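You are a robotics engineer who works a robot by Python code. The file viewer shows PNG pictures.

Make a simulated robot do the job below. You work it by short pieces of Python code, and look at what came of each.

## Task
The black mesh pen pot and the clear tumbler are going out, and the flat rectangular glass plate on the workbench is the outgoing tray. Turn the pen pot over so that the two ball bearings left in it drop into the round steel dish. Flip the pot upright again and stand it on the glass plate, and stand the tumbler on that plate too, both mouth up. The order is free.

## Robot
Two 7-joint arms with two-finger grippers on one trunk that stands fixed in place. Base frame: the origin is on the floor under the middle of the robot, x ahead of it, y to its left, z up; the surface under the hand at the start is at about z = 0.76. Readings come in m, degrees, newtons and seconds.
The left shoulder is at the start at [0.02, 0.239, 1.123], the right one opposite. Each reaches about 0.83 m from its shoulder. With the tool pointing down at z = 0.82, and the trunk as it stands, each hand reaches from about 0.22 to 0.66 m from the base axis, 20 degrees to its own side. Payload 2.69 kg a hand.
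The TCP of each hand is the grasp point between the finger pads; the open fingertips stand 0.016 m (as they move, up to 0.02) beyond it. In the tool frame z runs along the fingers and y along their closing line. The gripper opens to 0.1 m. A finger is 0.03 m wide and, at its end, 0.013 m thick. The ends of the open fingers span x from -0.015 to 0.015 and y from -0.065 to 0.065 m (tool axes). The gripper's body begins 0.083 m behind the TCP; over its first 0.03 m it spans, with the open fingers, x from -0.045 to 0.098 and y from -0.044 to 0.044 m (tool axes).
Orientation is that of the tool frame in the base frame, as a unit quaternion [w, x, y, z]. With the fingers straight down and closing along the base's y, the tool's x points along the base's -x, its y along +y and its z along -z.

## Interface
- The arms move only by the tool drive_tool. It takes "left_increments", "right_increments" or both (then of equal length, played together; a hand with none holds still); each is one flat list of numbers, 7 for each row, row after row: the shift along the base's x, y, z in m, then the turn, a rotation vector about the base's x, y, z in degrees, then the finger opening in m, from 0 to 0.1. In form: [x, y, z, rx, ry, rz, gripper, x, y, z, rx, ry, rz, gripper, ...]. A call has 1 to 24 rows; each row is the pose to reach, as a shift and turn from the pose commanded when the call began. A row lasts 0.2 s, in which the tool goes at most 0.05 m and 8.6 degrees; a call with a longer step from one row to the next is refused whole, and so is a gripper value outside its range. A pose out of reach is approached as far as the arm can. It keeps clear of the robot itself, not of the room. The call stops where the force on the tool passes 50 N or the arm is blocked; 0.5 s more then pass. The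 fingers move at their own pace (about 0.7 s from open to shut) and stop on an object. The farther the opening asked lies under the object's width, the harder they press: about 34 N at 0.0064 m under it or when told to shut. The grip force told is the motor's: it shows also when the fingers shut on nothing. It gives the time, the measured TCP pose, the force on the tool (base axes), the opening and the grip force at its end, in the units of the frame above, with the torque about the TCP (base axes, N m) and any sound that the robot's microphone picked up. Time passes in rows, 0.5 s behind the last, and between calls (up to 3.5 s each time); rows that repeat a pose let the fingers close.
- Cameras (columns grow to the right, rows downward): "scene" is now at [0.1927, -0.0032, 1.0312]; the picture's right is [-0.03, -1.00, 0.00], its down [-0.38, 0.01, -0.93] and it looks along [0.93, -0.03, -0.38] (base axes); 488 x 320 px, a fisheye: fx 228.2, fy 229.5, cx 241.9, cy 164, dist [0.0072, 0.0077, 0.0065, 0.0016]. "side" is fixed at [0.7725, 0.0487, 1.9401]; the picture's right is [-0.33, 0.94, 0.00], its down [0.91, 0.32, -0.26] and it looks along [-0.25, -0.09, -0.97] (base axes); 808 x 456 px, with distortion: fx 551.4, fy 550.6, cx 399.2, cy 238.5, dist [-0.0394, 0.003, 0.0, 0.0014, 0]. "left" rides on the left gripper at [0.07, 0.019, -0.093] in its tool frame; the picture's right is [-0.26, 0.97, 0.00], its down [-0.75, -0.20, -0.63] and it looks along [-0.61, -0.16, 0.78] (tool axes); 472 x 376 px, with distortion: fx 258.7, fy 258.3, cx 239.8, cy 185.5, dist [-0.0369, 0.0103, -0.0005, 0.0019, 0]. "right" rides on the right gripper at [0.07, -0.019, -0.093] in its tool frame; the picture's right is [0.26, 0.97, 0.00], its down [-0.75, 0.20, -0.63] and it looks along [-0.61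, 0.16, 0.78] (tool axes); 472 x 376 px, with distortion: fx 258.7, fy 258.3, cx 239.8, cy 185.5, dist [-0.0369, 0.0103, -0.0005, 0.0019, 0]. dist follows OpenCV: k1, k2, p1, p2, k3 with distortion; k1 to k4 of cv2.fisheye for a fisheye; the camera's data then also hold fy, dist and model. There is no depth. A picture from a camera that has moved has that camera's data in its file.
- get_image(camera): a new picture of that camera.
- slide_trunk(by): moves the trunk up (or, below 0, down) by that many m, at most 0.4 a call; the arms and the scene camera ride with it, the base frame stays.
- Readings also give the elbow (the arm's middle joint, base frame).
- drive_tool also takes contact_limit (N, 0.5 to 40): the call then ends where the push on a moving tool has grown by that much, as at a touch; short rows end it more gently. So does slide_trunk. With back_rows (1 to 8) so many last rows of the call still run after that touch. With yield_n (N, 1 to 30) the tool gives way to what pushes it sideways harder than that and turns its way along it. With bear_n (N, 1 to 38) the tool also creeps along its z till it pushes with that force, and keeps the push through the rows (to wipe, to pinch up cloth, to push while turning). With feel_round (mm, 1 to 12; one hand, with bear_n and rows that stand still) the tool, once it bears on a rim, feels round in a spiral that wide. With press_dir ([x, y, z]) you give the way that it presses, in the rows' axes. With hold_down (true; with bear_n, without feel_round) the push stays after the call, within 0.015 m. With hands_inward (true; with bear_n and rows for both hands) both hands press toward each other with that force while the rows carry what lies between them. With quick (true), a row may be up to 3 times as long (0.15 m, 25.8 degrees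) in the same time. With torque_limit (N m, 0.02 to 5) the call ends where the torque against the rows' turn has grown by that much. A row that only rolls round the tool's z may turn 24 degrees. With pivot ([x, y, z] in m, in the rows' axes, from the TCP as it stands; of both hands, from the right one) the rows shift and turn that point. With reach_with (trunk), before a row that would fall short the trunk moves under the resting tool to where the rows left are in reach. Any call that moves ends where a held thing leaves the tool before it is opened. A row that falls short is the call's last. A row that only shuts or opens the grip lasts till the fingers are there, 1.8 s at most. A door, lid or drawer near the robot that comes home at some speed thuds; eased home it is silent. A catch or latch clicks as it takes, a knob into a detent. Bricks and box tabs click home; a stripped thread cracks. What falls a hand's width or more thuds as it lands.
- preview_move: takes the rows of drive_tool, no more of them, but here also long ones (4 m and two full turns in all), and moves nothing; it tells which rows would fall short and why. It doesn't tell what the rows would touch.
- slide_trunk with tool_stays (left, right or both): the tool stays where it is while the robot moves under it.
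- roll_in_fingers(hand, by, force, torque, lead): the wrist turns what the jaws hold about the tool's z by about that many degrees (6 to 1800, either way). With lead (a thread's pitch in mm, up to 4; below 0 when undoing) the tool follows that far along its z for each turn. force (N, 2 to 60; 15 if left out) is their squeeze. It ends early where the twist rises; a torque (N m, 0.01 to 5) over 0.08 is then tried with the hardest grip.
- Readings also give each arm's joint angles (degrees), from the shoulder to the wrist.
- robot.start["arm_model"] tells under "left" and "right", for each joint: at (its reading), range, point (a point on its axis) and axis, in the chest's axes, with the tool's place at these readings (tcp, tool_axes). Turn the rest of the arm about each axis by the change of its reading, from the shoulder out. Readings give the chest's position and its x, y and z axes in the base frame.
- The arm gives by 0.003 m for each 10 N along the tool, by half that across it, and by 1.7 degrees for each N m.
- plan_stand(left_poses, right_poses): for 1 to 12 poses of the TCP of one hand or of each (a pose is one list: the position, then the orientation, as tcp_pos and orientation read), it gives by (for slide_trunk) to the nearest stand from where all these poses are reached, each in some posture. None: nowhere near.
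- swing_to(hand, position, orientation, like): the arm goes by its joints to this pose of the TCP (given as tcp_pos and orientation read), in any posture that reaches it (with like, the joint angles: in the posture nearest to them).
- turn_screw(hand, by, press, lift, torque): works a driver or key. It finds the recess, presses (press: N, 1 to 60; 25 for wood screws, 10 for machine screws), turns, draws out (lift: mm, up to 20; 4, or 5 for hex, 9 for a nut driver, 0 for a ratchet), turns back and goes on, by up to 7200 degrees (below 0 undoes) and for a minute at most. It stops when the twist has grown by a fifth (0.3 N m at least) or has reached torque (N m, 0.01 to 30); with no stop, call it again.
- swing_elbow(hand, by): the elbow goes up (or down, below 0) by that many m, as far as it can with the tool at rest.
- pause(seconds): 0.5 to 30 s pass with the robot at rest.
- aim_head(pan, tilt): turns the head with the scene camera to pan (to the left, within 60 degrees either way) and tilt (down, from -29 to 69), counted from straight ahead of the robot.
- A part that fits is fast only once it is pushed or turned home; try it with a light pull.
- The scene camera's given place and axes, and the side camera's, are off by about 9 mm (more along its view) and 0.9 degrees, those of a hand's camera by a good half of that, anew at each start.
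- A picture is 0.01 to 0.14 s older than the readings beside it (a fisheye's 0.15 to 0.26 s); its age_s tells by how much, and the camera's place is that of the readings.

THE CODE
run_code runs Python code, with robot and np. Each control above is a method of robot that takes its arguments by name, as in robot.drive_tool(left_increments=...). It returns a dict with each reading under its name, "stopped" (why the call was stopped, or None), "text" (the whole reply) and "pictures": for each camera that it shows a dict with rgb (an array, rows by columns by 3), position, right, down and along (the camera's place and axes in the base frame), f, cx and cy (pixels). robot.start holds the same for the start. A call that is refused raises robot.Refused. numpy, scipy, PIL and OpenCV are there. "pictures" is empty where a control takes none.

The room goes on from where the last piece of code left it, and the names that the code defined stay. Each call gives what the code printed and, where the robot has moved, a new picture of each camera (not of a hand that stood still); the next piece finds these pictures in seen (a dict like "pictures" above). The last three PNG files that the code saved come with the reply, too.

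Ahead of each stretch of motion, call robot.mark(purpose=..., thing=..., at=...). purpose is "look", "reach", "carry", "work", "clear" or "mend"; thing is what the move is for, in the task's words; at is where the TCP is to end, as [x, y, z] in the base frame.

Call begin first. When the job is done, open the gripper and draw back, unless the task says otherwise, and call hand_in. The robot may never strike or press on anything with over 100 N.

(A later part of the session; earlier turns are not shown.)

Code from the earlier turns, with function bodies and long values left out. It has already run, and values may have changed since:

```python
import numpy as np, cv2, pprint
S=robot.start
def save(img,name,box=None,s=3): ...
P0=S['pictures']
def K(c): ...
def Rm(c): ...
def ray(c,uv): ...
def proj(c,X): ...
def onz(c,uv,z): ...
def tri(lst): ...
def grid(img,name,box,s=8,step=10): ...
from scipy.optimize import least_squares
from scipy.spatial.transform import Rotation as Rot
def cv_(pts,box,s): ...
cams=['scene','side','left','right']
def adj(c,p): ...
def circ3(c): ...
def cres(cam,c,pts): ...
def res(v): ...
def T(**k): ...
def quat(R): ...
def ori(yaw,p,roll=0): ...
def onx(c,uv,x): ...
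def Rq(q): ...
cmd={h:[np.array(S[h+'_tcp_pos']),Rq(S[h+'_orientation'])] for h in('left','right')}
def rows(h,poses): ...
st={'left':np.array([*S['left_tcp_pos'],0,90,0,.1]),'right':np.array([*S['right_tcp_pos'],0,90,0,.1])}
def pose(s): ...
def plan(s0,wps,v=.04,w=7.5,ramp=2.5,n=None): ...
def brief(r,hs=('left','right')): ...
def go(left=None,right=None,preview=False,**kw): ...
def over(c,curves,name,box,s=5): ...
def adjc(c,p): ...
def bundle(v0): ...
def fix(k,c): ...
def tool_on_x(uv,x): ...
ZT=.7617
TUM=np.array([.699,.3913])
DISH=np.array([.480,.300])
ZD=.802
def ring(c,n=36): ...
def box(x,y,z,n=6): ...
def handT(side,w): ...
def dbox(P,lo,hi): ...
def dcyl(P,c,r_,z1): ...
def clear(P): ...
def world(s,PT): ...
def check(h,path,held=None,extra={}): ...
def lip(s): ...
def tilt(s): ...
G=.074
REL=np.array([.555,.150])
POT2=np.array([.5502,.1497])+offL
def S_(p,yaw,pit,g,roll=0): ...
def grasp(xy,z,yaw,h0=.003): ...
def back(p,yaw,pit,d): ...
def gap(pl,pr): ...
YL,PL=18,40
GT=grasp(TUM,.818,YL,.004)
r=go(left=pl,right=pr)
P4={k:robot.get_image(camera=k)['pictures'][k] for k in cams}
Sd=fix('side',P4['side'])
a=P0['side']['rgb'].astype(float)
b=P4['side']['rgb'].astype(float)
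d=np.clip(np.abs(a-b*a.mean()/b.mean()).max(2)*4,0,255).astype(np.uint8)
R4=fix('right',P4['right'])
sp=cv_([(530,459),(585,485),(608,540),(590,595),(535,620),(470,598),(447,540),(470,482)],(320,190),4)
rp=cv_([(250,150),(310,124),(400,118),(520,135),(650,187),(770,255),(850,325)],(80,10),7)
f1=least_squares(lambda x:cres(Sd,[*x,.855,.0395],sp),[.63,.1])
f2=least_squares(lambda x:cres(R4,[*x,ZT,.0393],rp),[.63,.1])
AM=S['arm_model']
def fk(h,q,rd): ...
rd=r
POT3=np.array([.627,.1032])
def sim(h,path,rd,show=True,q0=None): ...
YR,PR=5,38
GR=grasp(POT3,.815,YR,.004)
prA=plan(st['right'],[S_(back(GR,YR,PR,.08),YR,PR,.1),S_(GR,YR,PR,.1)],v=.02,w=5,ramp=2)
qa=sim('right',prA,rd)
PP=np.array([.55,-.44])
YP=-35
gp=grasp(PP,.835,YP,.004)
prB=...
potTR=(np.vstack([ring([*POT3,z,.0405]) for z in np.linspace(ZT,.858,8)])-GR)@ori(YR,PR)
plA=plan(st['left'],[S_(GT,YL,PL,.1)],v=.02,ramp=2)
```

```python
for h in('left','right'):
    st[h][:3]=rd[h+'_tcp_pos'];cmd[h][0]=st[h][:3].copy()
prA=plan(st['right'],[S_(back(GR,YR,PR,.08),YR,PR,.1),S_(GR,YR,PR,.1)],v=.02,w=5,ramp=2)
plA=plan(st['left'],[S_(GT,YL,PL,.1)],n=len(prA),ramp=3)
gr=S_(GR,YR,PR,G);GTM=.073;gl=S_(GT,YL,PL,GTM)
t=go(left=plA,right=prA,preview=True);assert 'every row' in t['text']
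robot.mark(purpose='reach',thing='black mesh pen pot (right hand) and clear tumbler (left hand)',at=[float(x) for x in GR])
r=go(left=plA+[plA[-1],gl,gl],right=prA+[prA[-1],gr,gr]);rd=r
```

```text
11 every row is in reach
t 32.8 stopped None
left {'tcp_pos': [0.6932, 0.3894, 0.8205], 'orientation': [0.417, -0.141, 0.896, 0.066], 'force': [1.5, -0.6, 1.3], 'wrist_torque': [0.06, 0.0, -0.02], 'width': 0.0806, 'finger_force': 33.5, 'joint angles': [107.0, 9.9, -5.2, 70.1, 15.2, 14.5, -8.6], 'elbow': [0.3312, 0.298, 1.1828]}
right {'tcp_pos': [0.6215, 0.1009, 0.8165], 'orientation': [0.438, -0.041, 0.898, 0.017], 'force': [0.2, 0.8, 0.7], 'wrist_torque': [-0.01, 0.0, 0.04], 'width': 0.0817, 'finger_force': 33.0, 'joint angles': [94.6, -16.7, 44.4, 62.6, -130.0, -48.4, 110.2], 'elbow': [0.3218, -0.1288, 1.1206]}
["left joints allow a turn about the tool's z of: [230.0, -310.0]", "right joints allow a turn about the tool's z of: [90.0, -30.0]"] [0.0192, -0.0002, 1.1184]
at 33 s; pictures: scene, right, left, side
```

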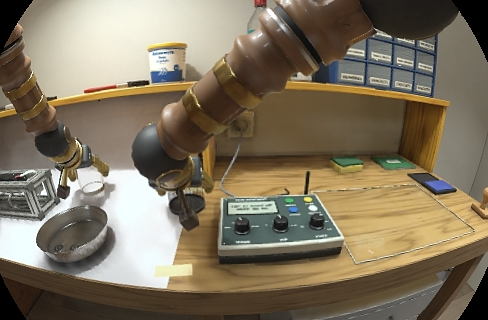

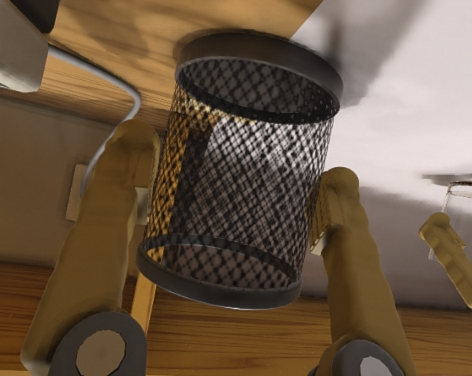

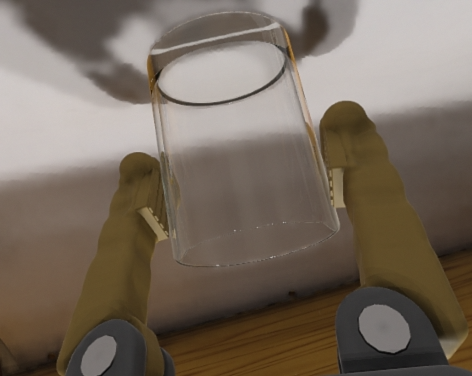

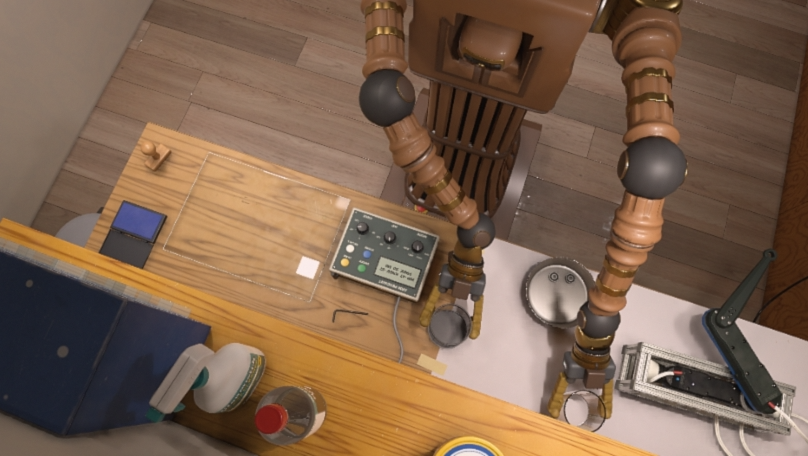

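```python
P5=dict(seen)
over(fix('left',P5['left']),[circ3([*TUM,.8525,.039]),circ3([*TUM,ZT,.0342])],'a.png',(100,0,400,330),3)
over(fix('right',P5['right']),[circ3([*POT3,.855,.04]),circ3([*POT3,ZT,.0393])],'b.png',(100,0,400,330),3)
zL=st['left'][2];zR=st['right'][2]
tumW=np.vstack([ring([*TUM,z,np.interp(z,[ZT,.853],[.0345,.0395])]) for z in np.linspace(ZT,.853,8)])
tumT=(tumW-np.array(rd['left_tcp_pos']))@Rq(rd['left_orientation'])
YP=-42;gp=grasp(PP,zR+.005+.012,YP,.004)
prB=plan(st['right'],[S_([GR[0]-.012,GR[1],.865],YR,PR,G),S_([.585,.03,.925],-4,PR,G),S_([.56,-.17,.945],-23,PR,G),S_([.548,-.38,.91],-39,PR,G),S_(gp,YP,PR,G)],v=.036)
gl2=grasp(REL,zL+.011,0,.005)
plB=plan(st['left'],[S_([GT[0]-.022,GT[1]-.008,.848],YL,PL,GTM),S_([.63,.32,.875],12,PL,GTM),S_([.572,.20,.868],3,PL,GTM),S_(gl2,0,PL,GTM)],n=len(prB),ramp=4)
sim('right',prB,rd);sim('left',plB,rd);check('right',prB,potTR);check('left',plB,tumT);gap(plB,prB)
go(left=plB,right=prB,preview=True)
```

```text
[[  96.  -16.   45.   63. -128.  -48.  109.]
 [ 105.  -13.   49.   74. -124.  -52.  109.]
 [ 113.   -6.   50.   87. -122.  -59.  115.]
 [ 117.    1.   49.   97. -122.  -64.  121.]
 [ 121.    9.   46.  105. -122.  -66.  125.]
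 [ 123.   16.   42.  111. -123.  -68.  127.]
 [ 125.   24.   37.  114. -126.  -68.  128.]
 [ 126.   31.   32.  114. -129.  -67.  128.]
 [ 126.   38.   26.  112. -133.  -65.  128.]
 [ 120.   41.   23.  107. -140.  -61.  131.]
 [ 115.   42.   23.  104. -144.  -60.  134.]] [ 115.   42.   23.  104. -144.  -60.  134.] max step [5. 4. 3. 7. 4. 4. 3.]
[[107.   9.  -6.  70.  16.  13.  -9.]
 [112.   9.  -6.  76.  16.  15.  -9.]
 [118.   8.  -6.  85.  15.  18.  -9.]
 [122.   7.  -4.  93.  13.  21.  -9.]
 [124.   6.  -2.  99.  12.  25.  -9.]
 [126.   4.   0. 104.  12.  28.  -9.]
 [127.   1.   2. 107.  13.  31.  -9.]
 [127.  -2.   5. 111.  14.  34.  -8.]
 [126.  -6.   7. 112.  16.  37.  -8.]
 [123.  -8.   9. 112.  17.  40.  -8.]
 [122.  -9.   9. 112.  17.  41.  -7.]] [122.  -9.   9. 112.  17.  41.  -7.] max step [3. 2. 1. 5. 1. 2. 0.]
{'hand_table': 0.038, 'hand_pend': 0.023, 'obj_table': 0.01, 'obj_pend': 0.04, 'obj_ant': 0.043}
{'hand_table': 0.035, 'hand_dish': 0.018, 'hand_frame': 0.023, 'obj_table': 0.001, 'obj_dish': 0.024, 'obj_frame': 0.051}
gap [0.14 0.14 0.14 0.15 0.17 0.19 0.2  0.22 0.23 0.24 0.25 0.27 0.28 0.29
 0.31 0.32 0.34 0.35 0.36 0.37 0.37]
21 every row is in reach
at 33 s; pictures: scene, side, a.png, b.png
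```

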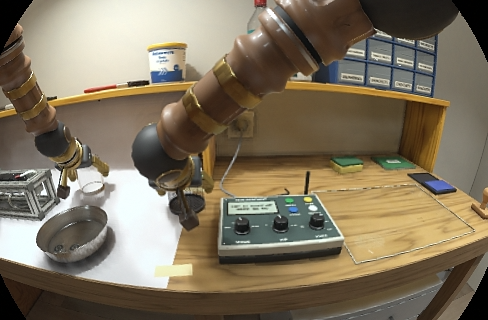

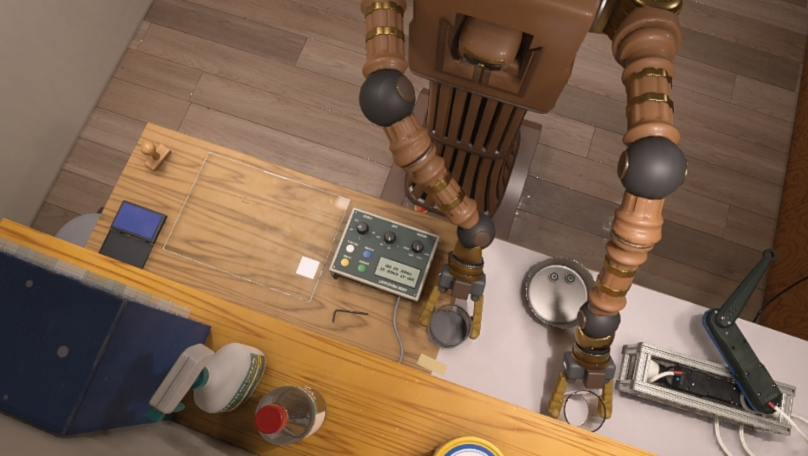

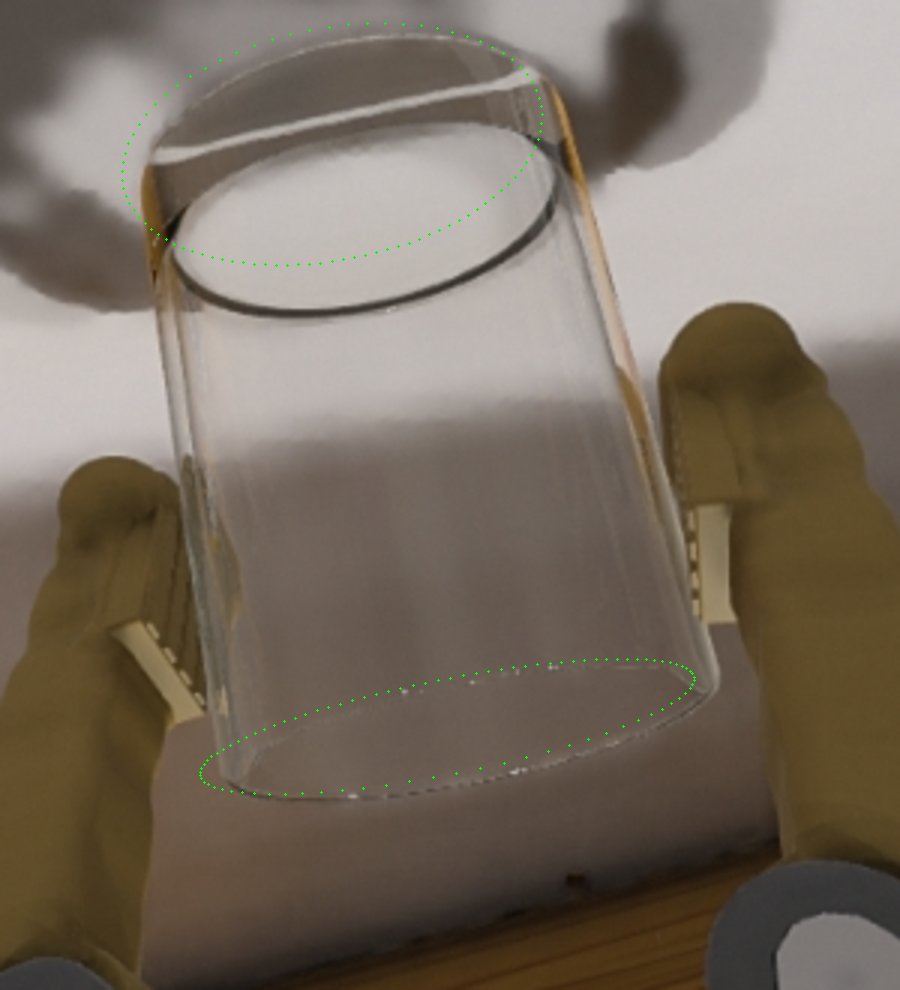

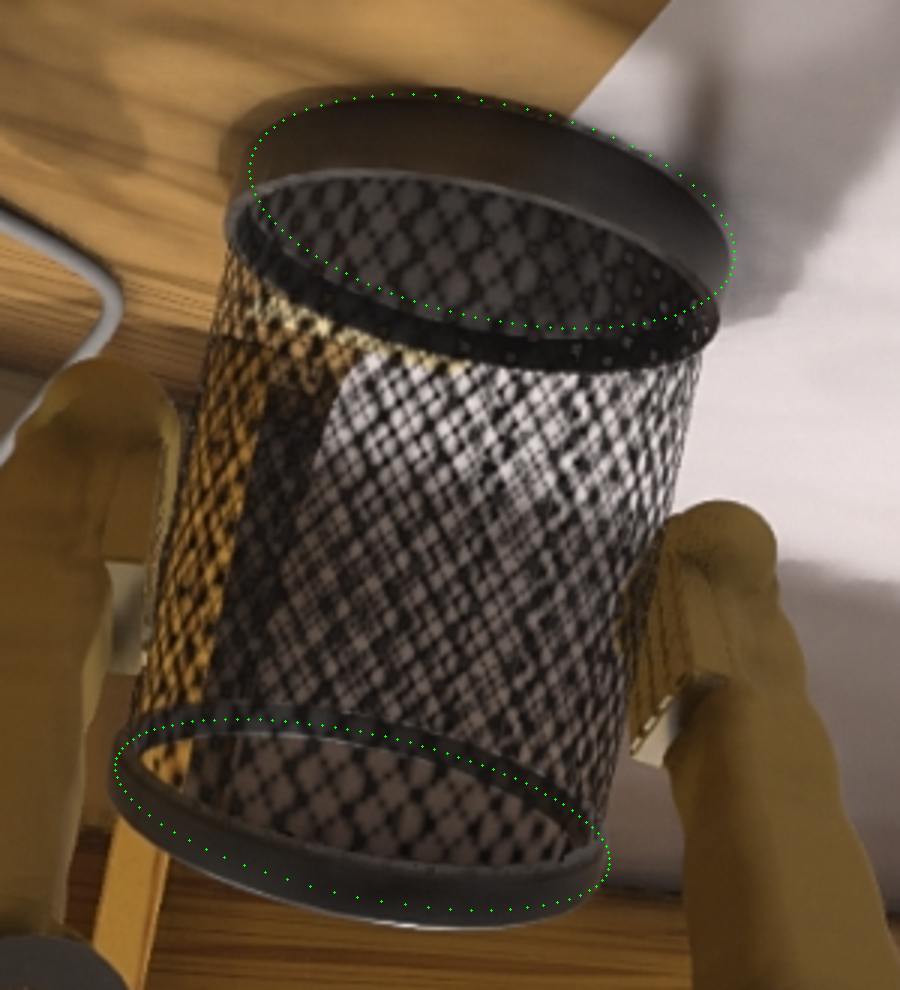

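```python
robot.mark(purpose='carry',thing='black mesh pen pot (right hand, to the glass plate) and clear tumbler (left hand)',at=[float(gp[0]),float(gp[1]),float(zR+.005)])
r=go(left=plB,right=prB);rd=r
```

```text
t 37.6 stopped None
left {'tcp_pos': [0.5503, 0.1511, 0.8304], 'orientation': [0.42, 0.0, 0.907, -0.003], 'force': [0.4, -0.6, -2.8], 'wrist_torque': [0.0, 0.01, 0.0], 'width': 0.0806, 'finger_force': 32.5, 'joint angles': [120.6, -8.4, 9.7, 111.8, 17.3, 43.6, -8.0], 'elbow': [0.3089, 0.1836, 1.2585]}
right {'tcp_pos': [0.5465, -0.4372, 0.833], 'orientation': [0.409, 0.32, 0.84, -0.157], 'force': [-0.1, 0.5, -0.7], 'wrist_torque': [0.0, 0.0, -0.01], 'width': 0.0817, 'finger_force': 33.2, 'joint angles': [113.2, 43.0, 24.7, 103.9, -145.9, -60.8, 133.9], 'elbow': [0.256, -0.4467, 1.1928]}
["left joints allow a turn about the tool's z of: [20.0, -310.0]", "right joints allow a turn about the tool's z of: [60.0, -360.0]"] [0.0198, -0.0012, 1.1203]
at 38 s; pictures: scene, right, left, side
```

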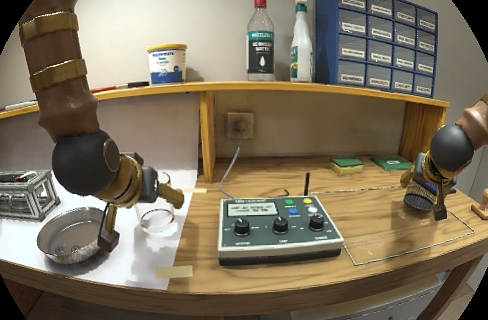

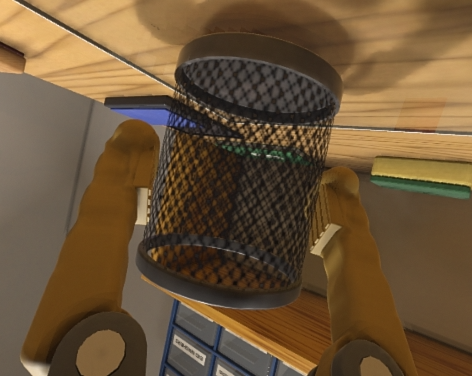

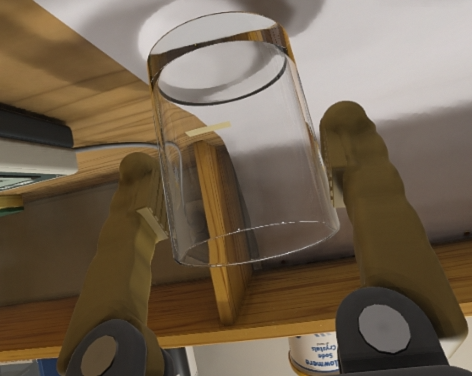

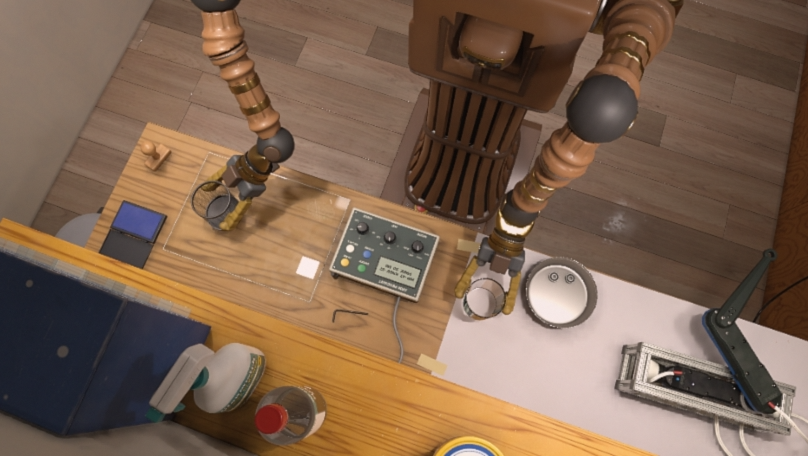

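```python
def dz(h,l): return [st[h]+np.array([0,0,-d,0,0,0,0]) for d in l]
keep={h:st[h].copy() for h in st};m0={h:np.array(rd[h+'_tcp_pos']) for h in st}
r=go(left=dz('left',[.004,.007,.009,.0102,.0102,.0102,.0102]),right=dz('right',[.004,.007,.009,.011,.013,.015,.017]),contact_limit=4);rd=r
```

```text
t 39.7 stopped stopped in row 7 (right hand): the force on the tool changed by as much as was asked; the commanded pose now lies on the row's line, as far along as the tool got
left {'tcp_pos': [0.5485, 0.152, 0.8202], 'orientation': [0.42, 0.0, 0.907, -0.003], 'force': [-0.8, 0.4, -2.1], 'wrist_torque': [-0.04, 0.05, 0.01], 'width': 0.0806, 'finger_force': 33.6, 'joint angles': [119.1, -8.3, 9.5, 111.2, 16.9, 44.3, -7.9], 'elbow': [0.31, 0.1901, 1.2503]}
right {'tcp_pos': [0.5481, -0.4381, 0.82], 'orientation': [0.409, 0.319, 0.84, -0.159], 'force': [0.3, -0.4, 1.6], 'wrist_torque': [-0.09, 0.03, 0.0], 'width': 0.0817, 'finger_force': 33.3, 'joint angles': [110.9, 42.2, 25.0, 102.5, -146.9, -60.6, 135.1], 'elbow': [0.2581, -0.4462, 1.1836]}
["left joints allow a turn about the tool's z of: [20.0, -310.0]", "right joints allow a turn about the tool's z of: [60.0, -360.0]", "stopped in row 7 (right hand): the force on the tool changed by as much as was asked; the commanded pose now lies on the row's line, as far along as the tool got"] [0.0195, -0.0011, 1.1203]
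at 40 s; pictures: scene, right, left, side
```

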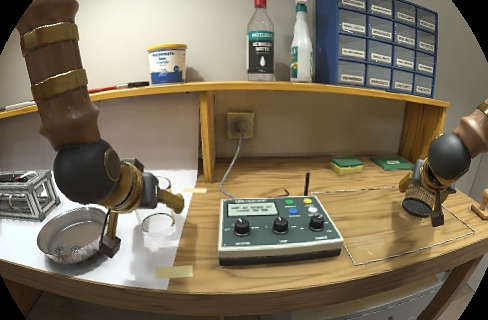

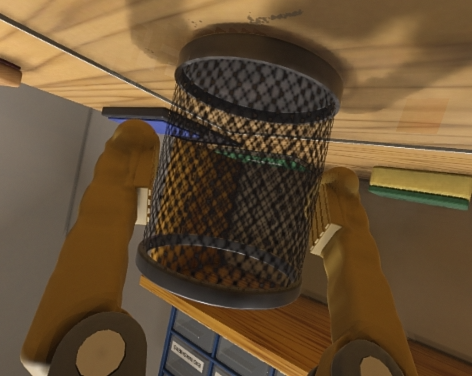

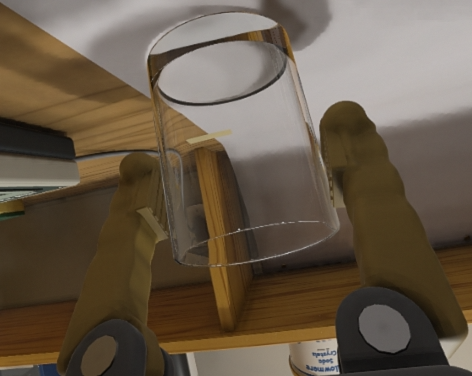

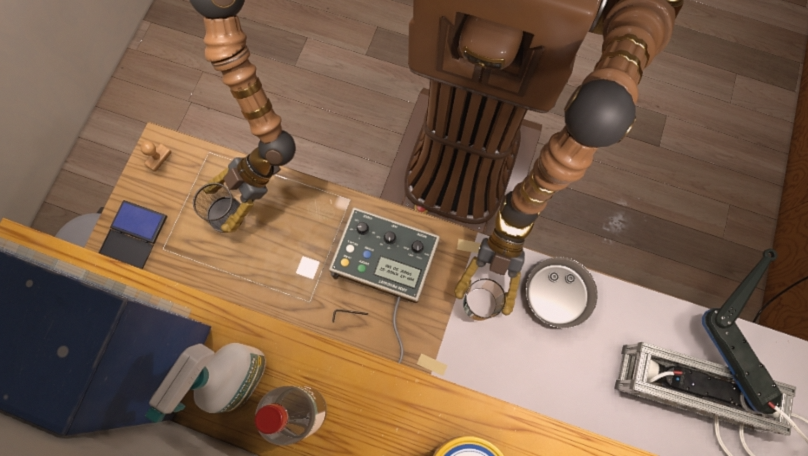

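```python
PPn=np.array(rd['right_tcp_pos'][:2])+.0055*np.array([np.cos(np.radians(YP)),np.sin(np.radians(YP))])
TUM2=np.array(rd['left_tcp_pos'][:2])+[.006,0]
l0=st['left'].copy();l0[2]-=.0012;lo=l0.copy();lo[6]=.1
ro=st['right'].copy();ro[6]=.1
plC=[l0,lo,lo]+plan(lo,[S_(back(lo[:3],0,44,.065),0,PL,.1),S_((.478,.175,.925),1,PL,.1),S_((.49,.36,.97),5,PL,.1)],v=.034,ramp=2)
prC=[ro,ro]+plan(ro,[S_(back(ro[:3],YP,43,.068),YP,PR,.1),S_((.485,-.365,.925),-38,PR,.1)],v=.022,ramp=2)
YR2,PR2=22,38;GR2=grasp(TUM2,.818,YR2,.004)
prAll=[ro,ro]+plan(ro,[S_(back(ro[:3],YP,43,.068),YP,PR,.1),S_((.487,-.35,.925),-37,PR,.1),S_((.487,-.12,.945),-10,PR,.1),S_((.48,.07,.915),16,PR2,.1),S_(back(GR2,YR2,PR2,.088),YR2,PR2,.1)],v=.036,w=6,ramp=2.5)
ex={'pot':(PPn,.041,.863),'tum':(TUM2,.04,.855)}
print(len(plC),len(prAll));check('left',plC[6:],extra=ex);check('right',prAll[5:],extra=ex);gap(plC,prAll)
sim('left',plC,rd);sim('right',prAll,rd);check('right',[S_(GR2,YR2,PR2,.1)])
go(left=plC,right=prAll,preview=True)
```

```text
15 23
{'hand_tum': 0.04}
{'hand_dish': 0.057, 'hand_pend': 0.058, 'hand_pot': 0.039, 'hand_tum': 0.035}
gap [0.37 0.37 0.37 0.36 0.34 0.32 0.31 0.3  0.3  0.3  0.31 0.32 0.33 0.33
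 0.31 0.28 0.25 0.21 0.18 0.15 0.13 0.12 0.12]
[[119.  -9.   9. 111.  17.  43.  -8.]
 [119.  -9.   9. 111.  17.  43.  -8.]
 [125.  -9.  11. 119.  18.  46.  -7.]
 [136.  -7.  13. 130.  19.  46.  -7.]
 [145.  -2.   9. 135.  16.  41.  -9.]
 [150.   7.   1. 136.   8.  37. -11.]
 [152.  16.  -7. 133.  -0.  32. -14.]
 [154.  21. -11. 130.  -5.  29. -16.]] [154.  21. -11. 130.  -5.  29. -16.] max step [6. 4. 4. 6. 4. 3. 1.]
[[ 111.   42.   25.  102. -146.  -60.  134.]
 [ 113.   43.   25.  105. -145.  -61.  134.]
 [ 120.   44.   25.  116. -142.  -69.  134.]
 [ 129.   43.   26.  126. -138.  -73.  132.]
 [ 129.   37.   32.  129. -135.  -75.  133.]
 [ 127.   29.   38.  130. -133.  -75.  133.]
 [ 125.   22.   43.  129. -132.  -74.  133.]
 [ 123.   15.   48.  126. -132.  -72.  131.]
 [ 121.    8.   51.  121. -134.  -68.  128.]
 [ 117.    1.   53.  115. -137.  -64.  124.]
 [ 112.   -6.   53.  106. -140.  -59.  121.]
 [ 108.   -9.   52.  100. -142.  -56.  120.]] [ 108.   -9.   52.  100. -142.  -56.  120.] max step [4. 4. 3. 6. 3. 4. 2.]
{'hand_table': 0.03, 'hand_dish': 0.02, 'hand_pend': 0.035}
23 every row is in reach
at 40 s; pictures: scene, side
```

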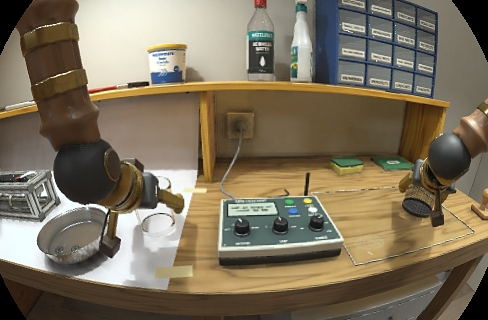

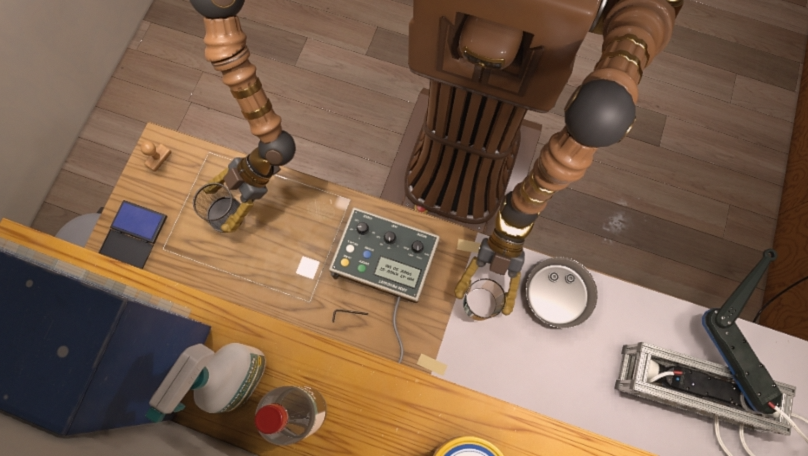

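```python
pl1=[l0,lo,lo]+plan(lo,[S_(back(lo[:3],0,44,.07),0,PL,.1)],v=.025,ramp=1.5)
pr1=[st['right'].copy(),ro,ro]+plan(ro,[S_(back(ro[:3],YP,43,.07),YP,PR,.1)],v=.025,ramp=1.5)
robot.mark(purpose='clear',thing='black mesh pen pot (right hand) and clear tumbler (left hand)',at=[float(x) for x in pr1[-1][:3]])
r=go(left=pl1,right=pr1);rd=r
if not r['stopped']:
    pl2=plan(st['left'],[S_((.480,.175,.92),1,PL,.1),S_((.50,.37,.955),5,PL,.1)],v=.032,ramp=2.5)
    pr2=plan(st['right'],[S_((.487,-.35,.925),-37,PR,.1),S_((.487,-.12,.945),-10,PR,.1),S_((.48,.07,.915),16,PR2,.1),S_(back(GR2,YR2,PR2,.088),YR2,PR2,.1)],v=.036,w=6,ramp=3)
    check('left',pl2,extra=ex);check('right',pr2,extra=ex);gap(pl2,pr2)
    t=go(left=pl2,right=pr2,preview=True);assert 'every row' in t['text']
    robot.mark(purpose='reach',thing='clear tumbler',at=[float(x) for x in GR2])
    r=go(left=pl2,right=pr2);rd=r
    P6={k:robot.get_image(camera=k)['pictures'][k] for k in ('right','side')}
    over(fix('right',P6['right']),[circ3([*TUM2,.8525,.039]),circ3([*TUM2,ZT,.0342])],'a.png',(130,0,370,230),5)
    over(fix('side',P6['side']),[circ3([*TUM2,.8525,.039]),circ3([*PPn,.859,.0395])],'b.png',(150,130,620,350),3)
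```

```text
t 41.8 stopped None
left {'tcp_pos': [0.4993, 0.1507, 0.8683], 'orientation': [0.42, 0.0, 0.907, -0.003], 'force': [0.3, -0.5, 0.1], 'wrist_torque': [-0.01, -0.02, 0.01], 'width': 0.0995, 'finger_force': 0.1, 'joint angles': [129.3, -8.5, 12.4, 125.2, 18.4, 48.3, -6.4], 'elbow': [0.2834, 0.1837, 1.301]}
right {'tcp_pos': [0.5089, -0.404, 0.8678], 'orientation': [0.408, 0.322, 0.84, -0.158], 'force': [-0.1, 0.1, -0.4], 'wrist_torque': [-0.01, -0.01, -0.06], 'width': 0.0996, 'finger_force': 0.1, 'joint angles': [120.3, 43.6, 24.4, 116.6, -143.3, -69.4, 135.5], 'elbow': [0.2411, -0.4511, 1.2183]}
["left joints allow a turn about the tool's z of: [20.0, -310.0]", "right joints allow a turn about the tool's z of: [60.0, -200.0]"] [0.0195, -0.0012, 1.1203]
{'hand_dish': 0.049, 'hand_tum': 0.028}
{'hand_dish': 0.057, 'hand_pend': 0.058, 'hand_pot': 0.024, 'hand_tum': 0.035}
gap [0.33 0.33 0.33 0.33 0.33 0.33 0.33 0.34 0.34 0.34 0.32 0.28 0.25 0.22
 0.18 0.15 0.13 0.12 0.12]
19 every row is in reach
t 46.1 stopped None
left {'tcp_pos': [0.5003, 0.3699, 0.9551], 'orientation': [0.419, -0.04, 0.907, 0.016], 'force': [0.5, -0.4, -0.2], 'wrist_torque': [-0.01, 0.0, 0.0], 'width': 0.0995, 'finger_force': 0.1, 'joint angles': [149.8, 23.5, -11.5, 127.4, -8.8, 30.6, -13.7], 'elbow': [0.1934, 0.373, 1.3621]}
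right {'tcp_pos': [0.4854, 0.1245, 0.8746], 'orientation': [0.429, -0.171, 0.883, 0.084], 'force': [0.2, 0.6, 1.3], 'wrist_torque': [0.0, -0.02, 0.0], 'width': 0.0996, 'finger_force': 0.0, 'joint angles': [108.0, -9.4, 51.9, 101.1, -143.2, -57.5, 120.9], 'elbow': [0.3252, -0.1621, 1.202]}
["left joints allow a turn about the tool's z of: [130.0, -280.0]", "right joints allow a turn about the tool's z of: [100.0, -30.0]"] [0.0194, -0.0011, 1.1207]
at 46 s; pictures: scene, right, left, side, a.png, b.png
```

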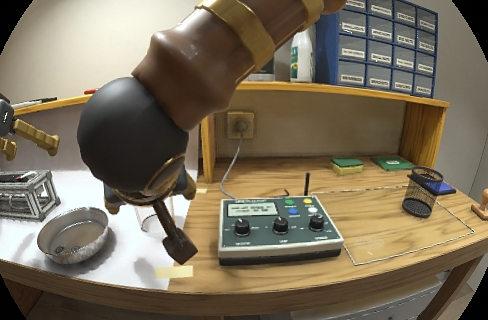

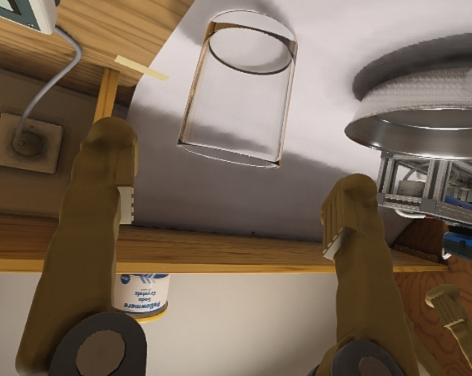

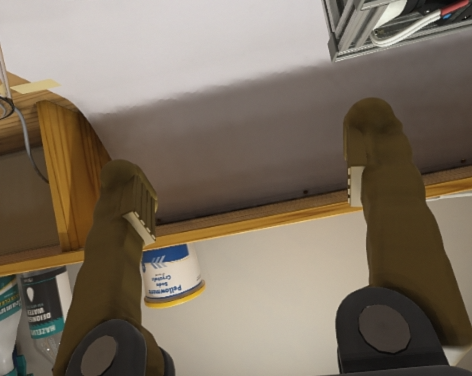

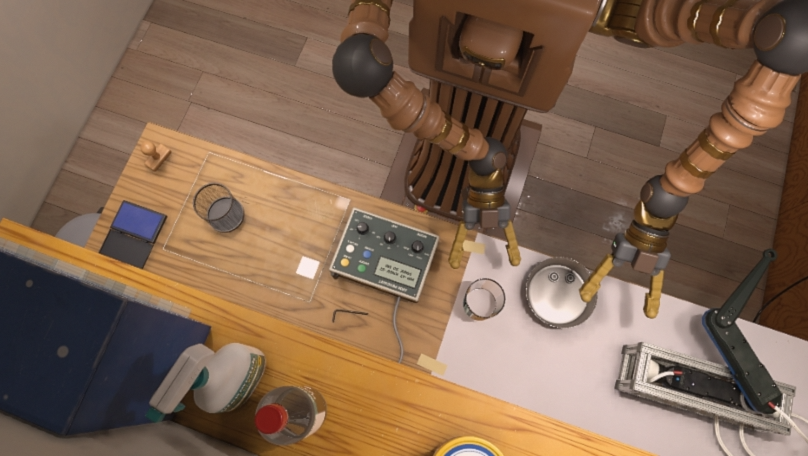

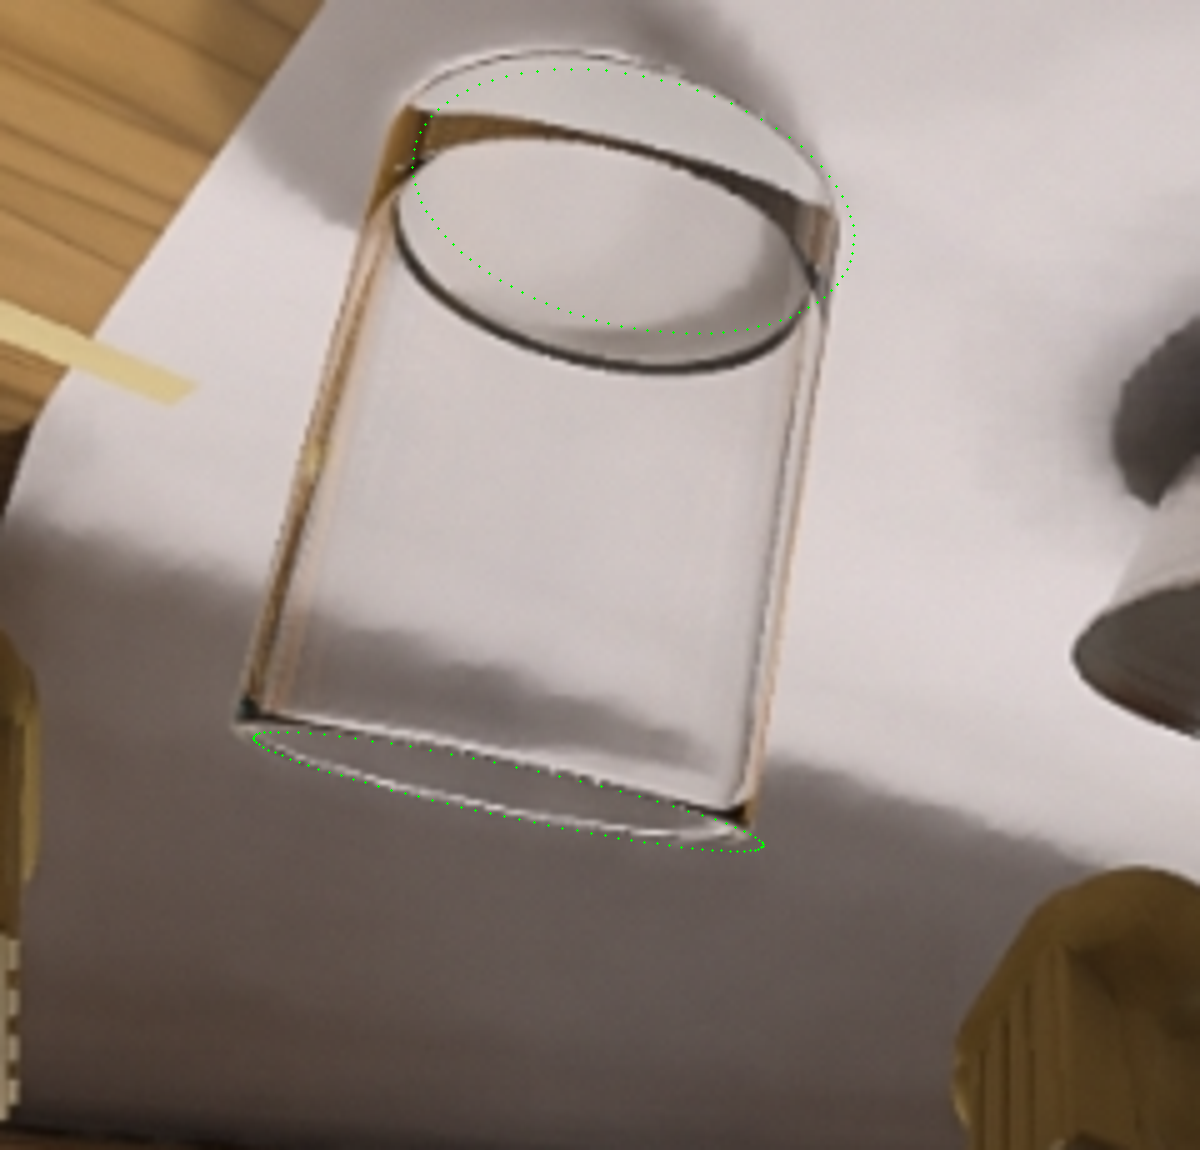

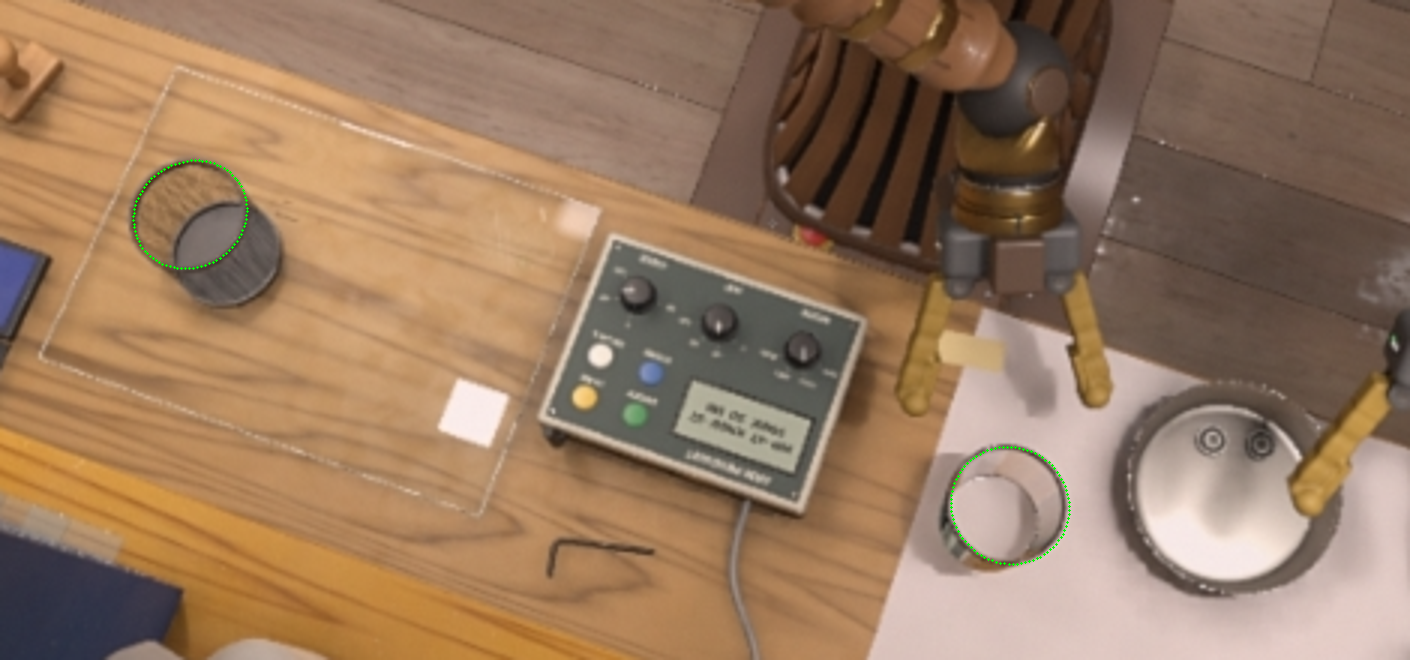

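```python
TUM2=TUM2+.0015*np.array([np.sin(np.radians(YR2)),-np.cos(np.radians(YR2))])
st['right'][:3]=rd['right_tcp_pos'];cmd['right'][0]=st['right'][:3].copy()
GR2=grasp(TUM2,.818,YR2,.004)
p=plan(st['right'],[S_(GR2,YR2,PR2,.1)],v=.02,ramp=2);g=S_(GR2,YR2,PR2,GTM)
robot.mark(purpose='reach',thing='clear tumbler',at=[float(x) for x in GR2])
r=go(right=p+[p[-1],g,g]);rd=r
tumTR=(np.vstack([ring([*TUM2,z,np.interp(z,[ZT,.853],[.0345,.0395])]) for z in np.linspace(ZT,.853,8)])-GR2)@ori(YR2,PR2)
PT=np.array([.55,-.30]);YT=-30;gt=grasp(PT,.818+.004+.011,YT,.004)
pD=plan(st['right'],[S_([GR2[0]-.004,GR2[1]-.004,.862],YR2,PR2,GTM),S_([.535,.07,.922],12,PR2,GTM),S_([.528,-.11,.935],-10,PR2,GTM),S_([.54,-.26,.905],-26,PR2,GTM),S_(gt,YT,PR2,GTM)],v=.034,w=6,ramp=3)
check('right',pD,tumTR,extra={'pot':(PPn,.041,.863)});sim('right',pD,rd);go(right=pD,preview=True)
```

```text
t 49.0 stopped None
right {'tcp_pos': [0.5497, 0.1471, 0.8156], 'orientation': [0.43, -0.171, 0.882, 0.085], 'force': [-0.2, 0.3, -0.7], 'wrist_torque': [-0.02, -0.07, -0.01], 'width': 0.0808, 'finger_force': 33.4, 'joint angles': [96.9, -14.7, 46.8, 78.1, -144.4, -46.1, 115.0], 'elbow': [0.3234, -0.1384, 1.1371]}
["right joints allow a turn about the tool's z of: [100.0, -20.0]"] [0.0195, -0.001, 1.1206]
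{'hand_table': 0.039, 'hand_dish': 0.032, 'hand_pend': 0.034, 'hand_pot': 0.038, 'obj_table': 0.009, 'obj_dish': 0.056, 'obj_pend': 0.05, 'obj_ant': 0.046}
[[  99.  -15.   48.   78. -141.  -45.  113.]
 [ 106.  -12.   50.   86. -136.  -47.  112.]
 [ 114.   -5.   52.   97. -133.  -54.  116.]
 [ 117.    1.   51.  106. -132.  -60.  121.]
 [ 120.    8.   48.  113. -131.  -64.  125.]
 [ 122.   15.   44.  117. -131.  -67.  128.]
 [ 122.   21.   40.  119. -133.  -68.  130.]
 [ 121.   27.   35.  118. -136.  -68.  131.]
 [ 115.   29.   32.  113. -141.  -67.  135.]
 [ 111.   29.   31.  110. -144.  -67.  138.]] [ 111.   29.   31.  110. -144.  -67.  138.] max step [5. 3. 3. 6. 3. 4. 3.]
19 every row is in reach
at 49 s; pictures: scene, right, side
```

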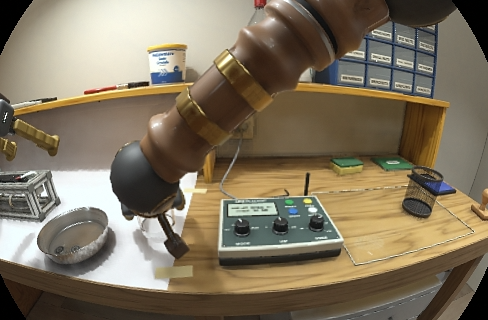

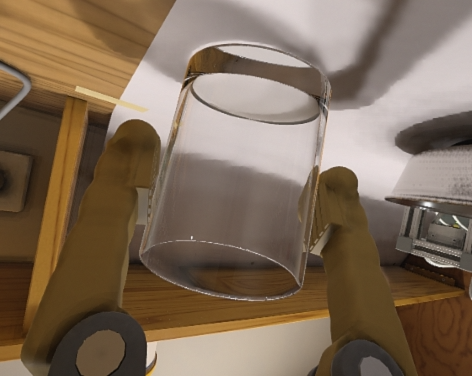

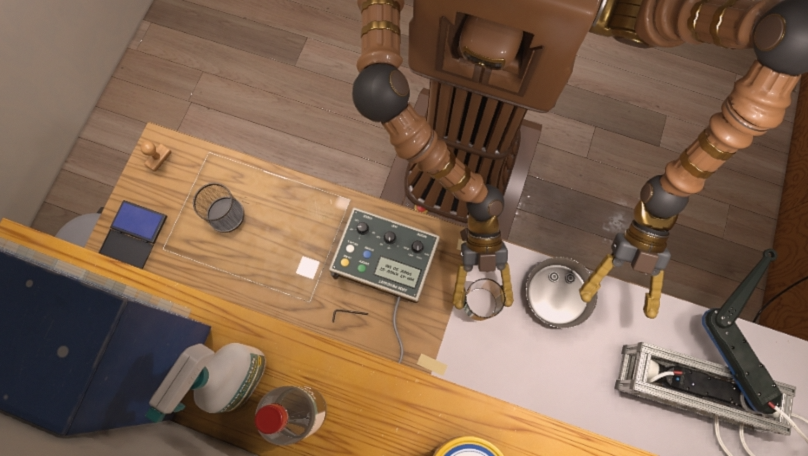

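```python
robot.mark(purpose='carry',thing='clear tumbler',at=[float(gt[0]),float(gt[1]),.82])
r=go(right=pD);rd=r
if not r['stopped'] and r['right_width']>.078:
    r=go(right=dz('right',[.004,.007,.009,.011,.013,.015,.017]),contact_limit=4.5);rd=r
```

```text
t 53.3 stopped None
right {'tcp_pos': [0.5453, -0.2976, 0.8298], 'orientation': [0.423, 0.233, 0.868, -0.114], 'force': [1.2, -0.6, -1.7], 'wrist_torque': [-0.01, 0.01, 0.02], 'width': 0.0808, 'finger_force': 33.6, 'joint angles': [109.8, 29.2, 30.5, 110.6, -145.9, -67.6, 139.3], 'elbow': [0.3001, -0.3808, 1.1974]}
["right joints allow a turn about the tool's z of: [70.0, -150.0]"] [0.0209, -0.0003, 1.1223]
t 55.3 stopped stopped in row 7 (right hand): the force on the tool changed by as much as was asked; the commanded pose now lies on the row's line, as far along as the tool got
right {'tcp_pos': [0.5449, -0.2966, 0.8197], 'orientation': [0.423, 0.235, 0.868, -0.114], 'force': [0.0, 0.3, -2.6], 'wrist_torque': [0.01, -0.02, 0.02], 'width': 0.0808, 'finger_force': 32.9, 'joint angles': [107.9, 28.6, 30.5, 109.4, -147.0, -67.5, 140.4], 'elbow': [0.3036, -0.3801, 1.1889]}
["right joints allow a turn about the tool's z of: [70.0, -150.0]", "stopped in row 7 (right hand): the force on the tool changed by as much as was asked; the commanded pose now lies on the row's line, as far along as the tool got"] [0.0207, -0.0003, 1.1223]
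at 55 s; pictures: scene, right, side
```

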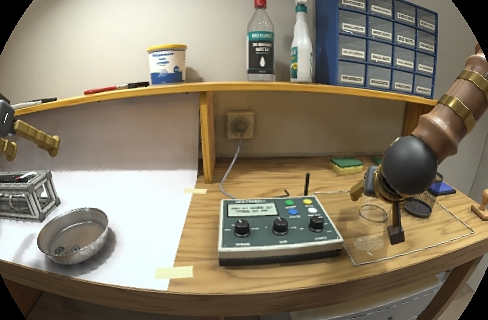

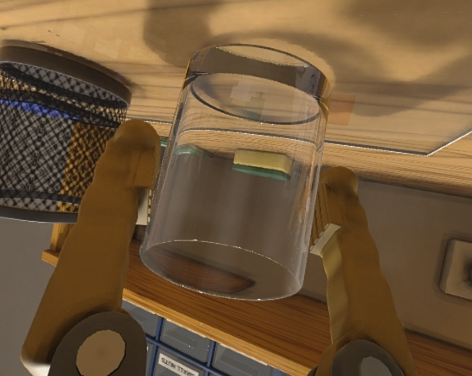

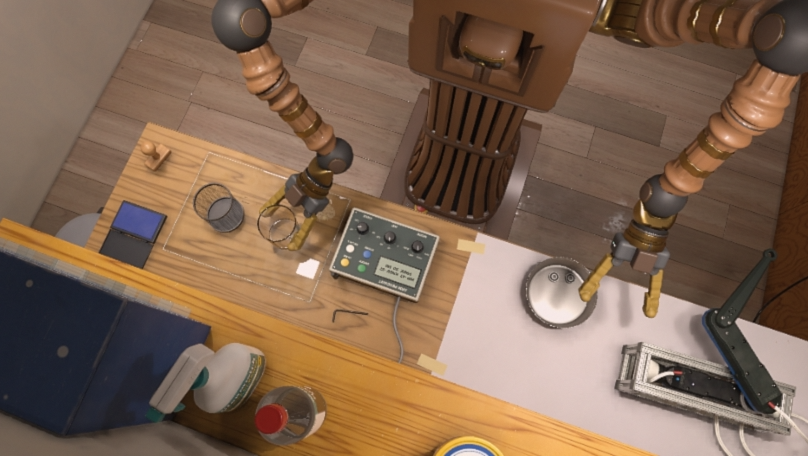

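```python
a=st['right'].copy();a[2]-=.0007;b=a.copy();b[6]=.1
pE=[a,b,b]+plan(b,[S_(back(b[:3],YT,43,.07),YT,PR2,.1),S_((.47,-.27,.96),YT,PR2+2,.1)],v=.028,ramp=2.5)
TUM3=a[:2]+.005*np.array([np.cos(np.radians(YT)),np.sin(np.radians(YT))])
check('right',pE[6:],extra={'pot':(PPn,.041,.863),'tum':(TUM3,.04,.858)});sim('right',pE,rd)
t=go(right=pE,preview=True);assert 'every row' in t['text']
robot.mark(purpose='clear',thing='clear tumbler',at=[float(x) for x in pE[-1][:3]])
r=go(right=pE);rd=r
P7={k:robot.get_image(camera=k)['pictures'][k] for k in cams}
over(fix('side',P7['side']),[circ3([*TUM3,.8565,.039]),circ3([*PPn,.859,.0395]),circ3([*DISH,ZD,.0745])],'a.png',(120,120,640,360),3)
save(P7['scene']['rgb'],'b.png',(0,110,488,300),3)
a_=P0['side']['rgb'].astype(float);b_=P7['side']['rgb'].astype(float)
save(np.clip(np.abs(a_-b_*a_.mean()/b_.mean()).max(2)*4,0,255).astype(np.uint8),'c.png',s=2)
```

```text
{'hand_pend': 0.056, 'hand_tum': 0.023}
[[ 108.   28.   30.  109. -146.  -67.  139.]
 [ 108.   28.   30.  109. -146.  -67.  139.]
 [ 110.   28.   31.  114. -145.  -70.  140.]
 [ 116.   29.   32.  123. -141.  -75.  141.]
 [ 124.   32.   33.  129. -136.  -76.  138.]
 [ 131.   34.   35.  132. -129.  -75.  133.]] [ 133.   34.   35.  133. -128.  -75.  132.] max step [4. 1. 1. 4. 4. 3. 3.]
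12 every row is in reach
t 58.4 stopped None
right {'tcp_pos': [0.4705, -0.2712, 0.9595], 'orientation': [0.409, 0.238, 0.874, -0.111], 'force': [0.5, 0.5, 0.4], 'wrist_torque': [0.02, 0.03, 0.03], 'width': 0.0998, 'finger_force': 0.0, 'joint angles': [132.8, 34.0, 34.2, 133.4, -129.1, -75.5, 133.9], 'elbow': [0.2381, -0.4029, 1.2909]}
["right joints allow a turn about the tool's z of: [90.0, -200.0]"] [0.0206, -0.0002, 1.1223]
at 58 s; pictures: scene, right, side, a.png, b.png, c.png
```

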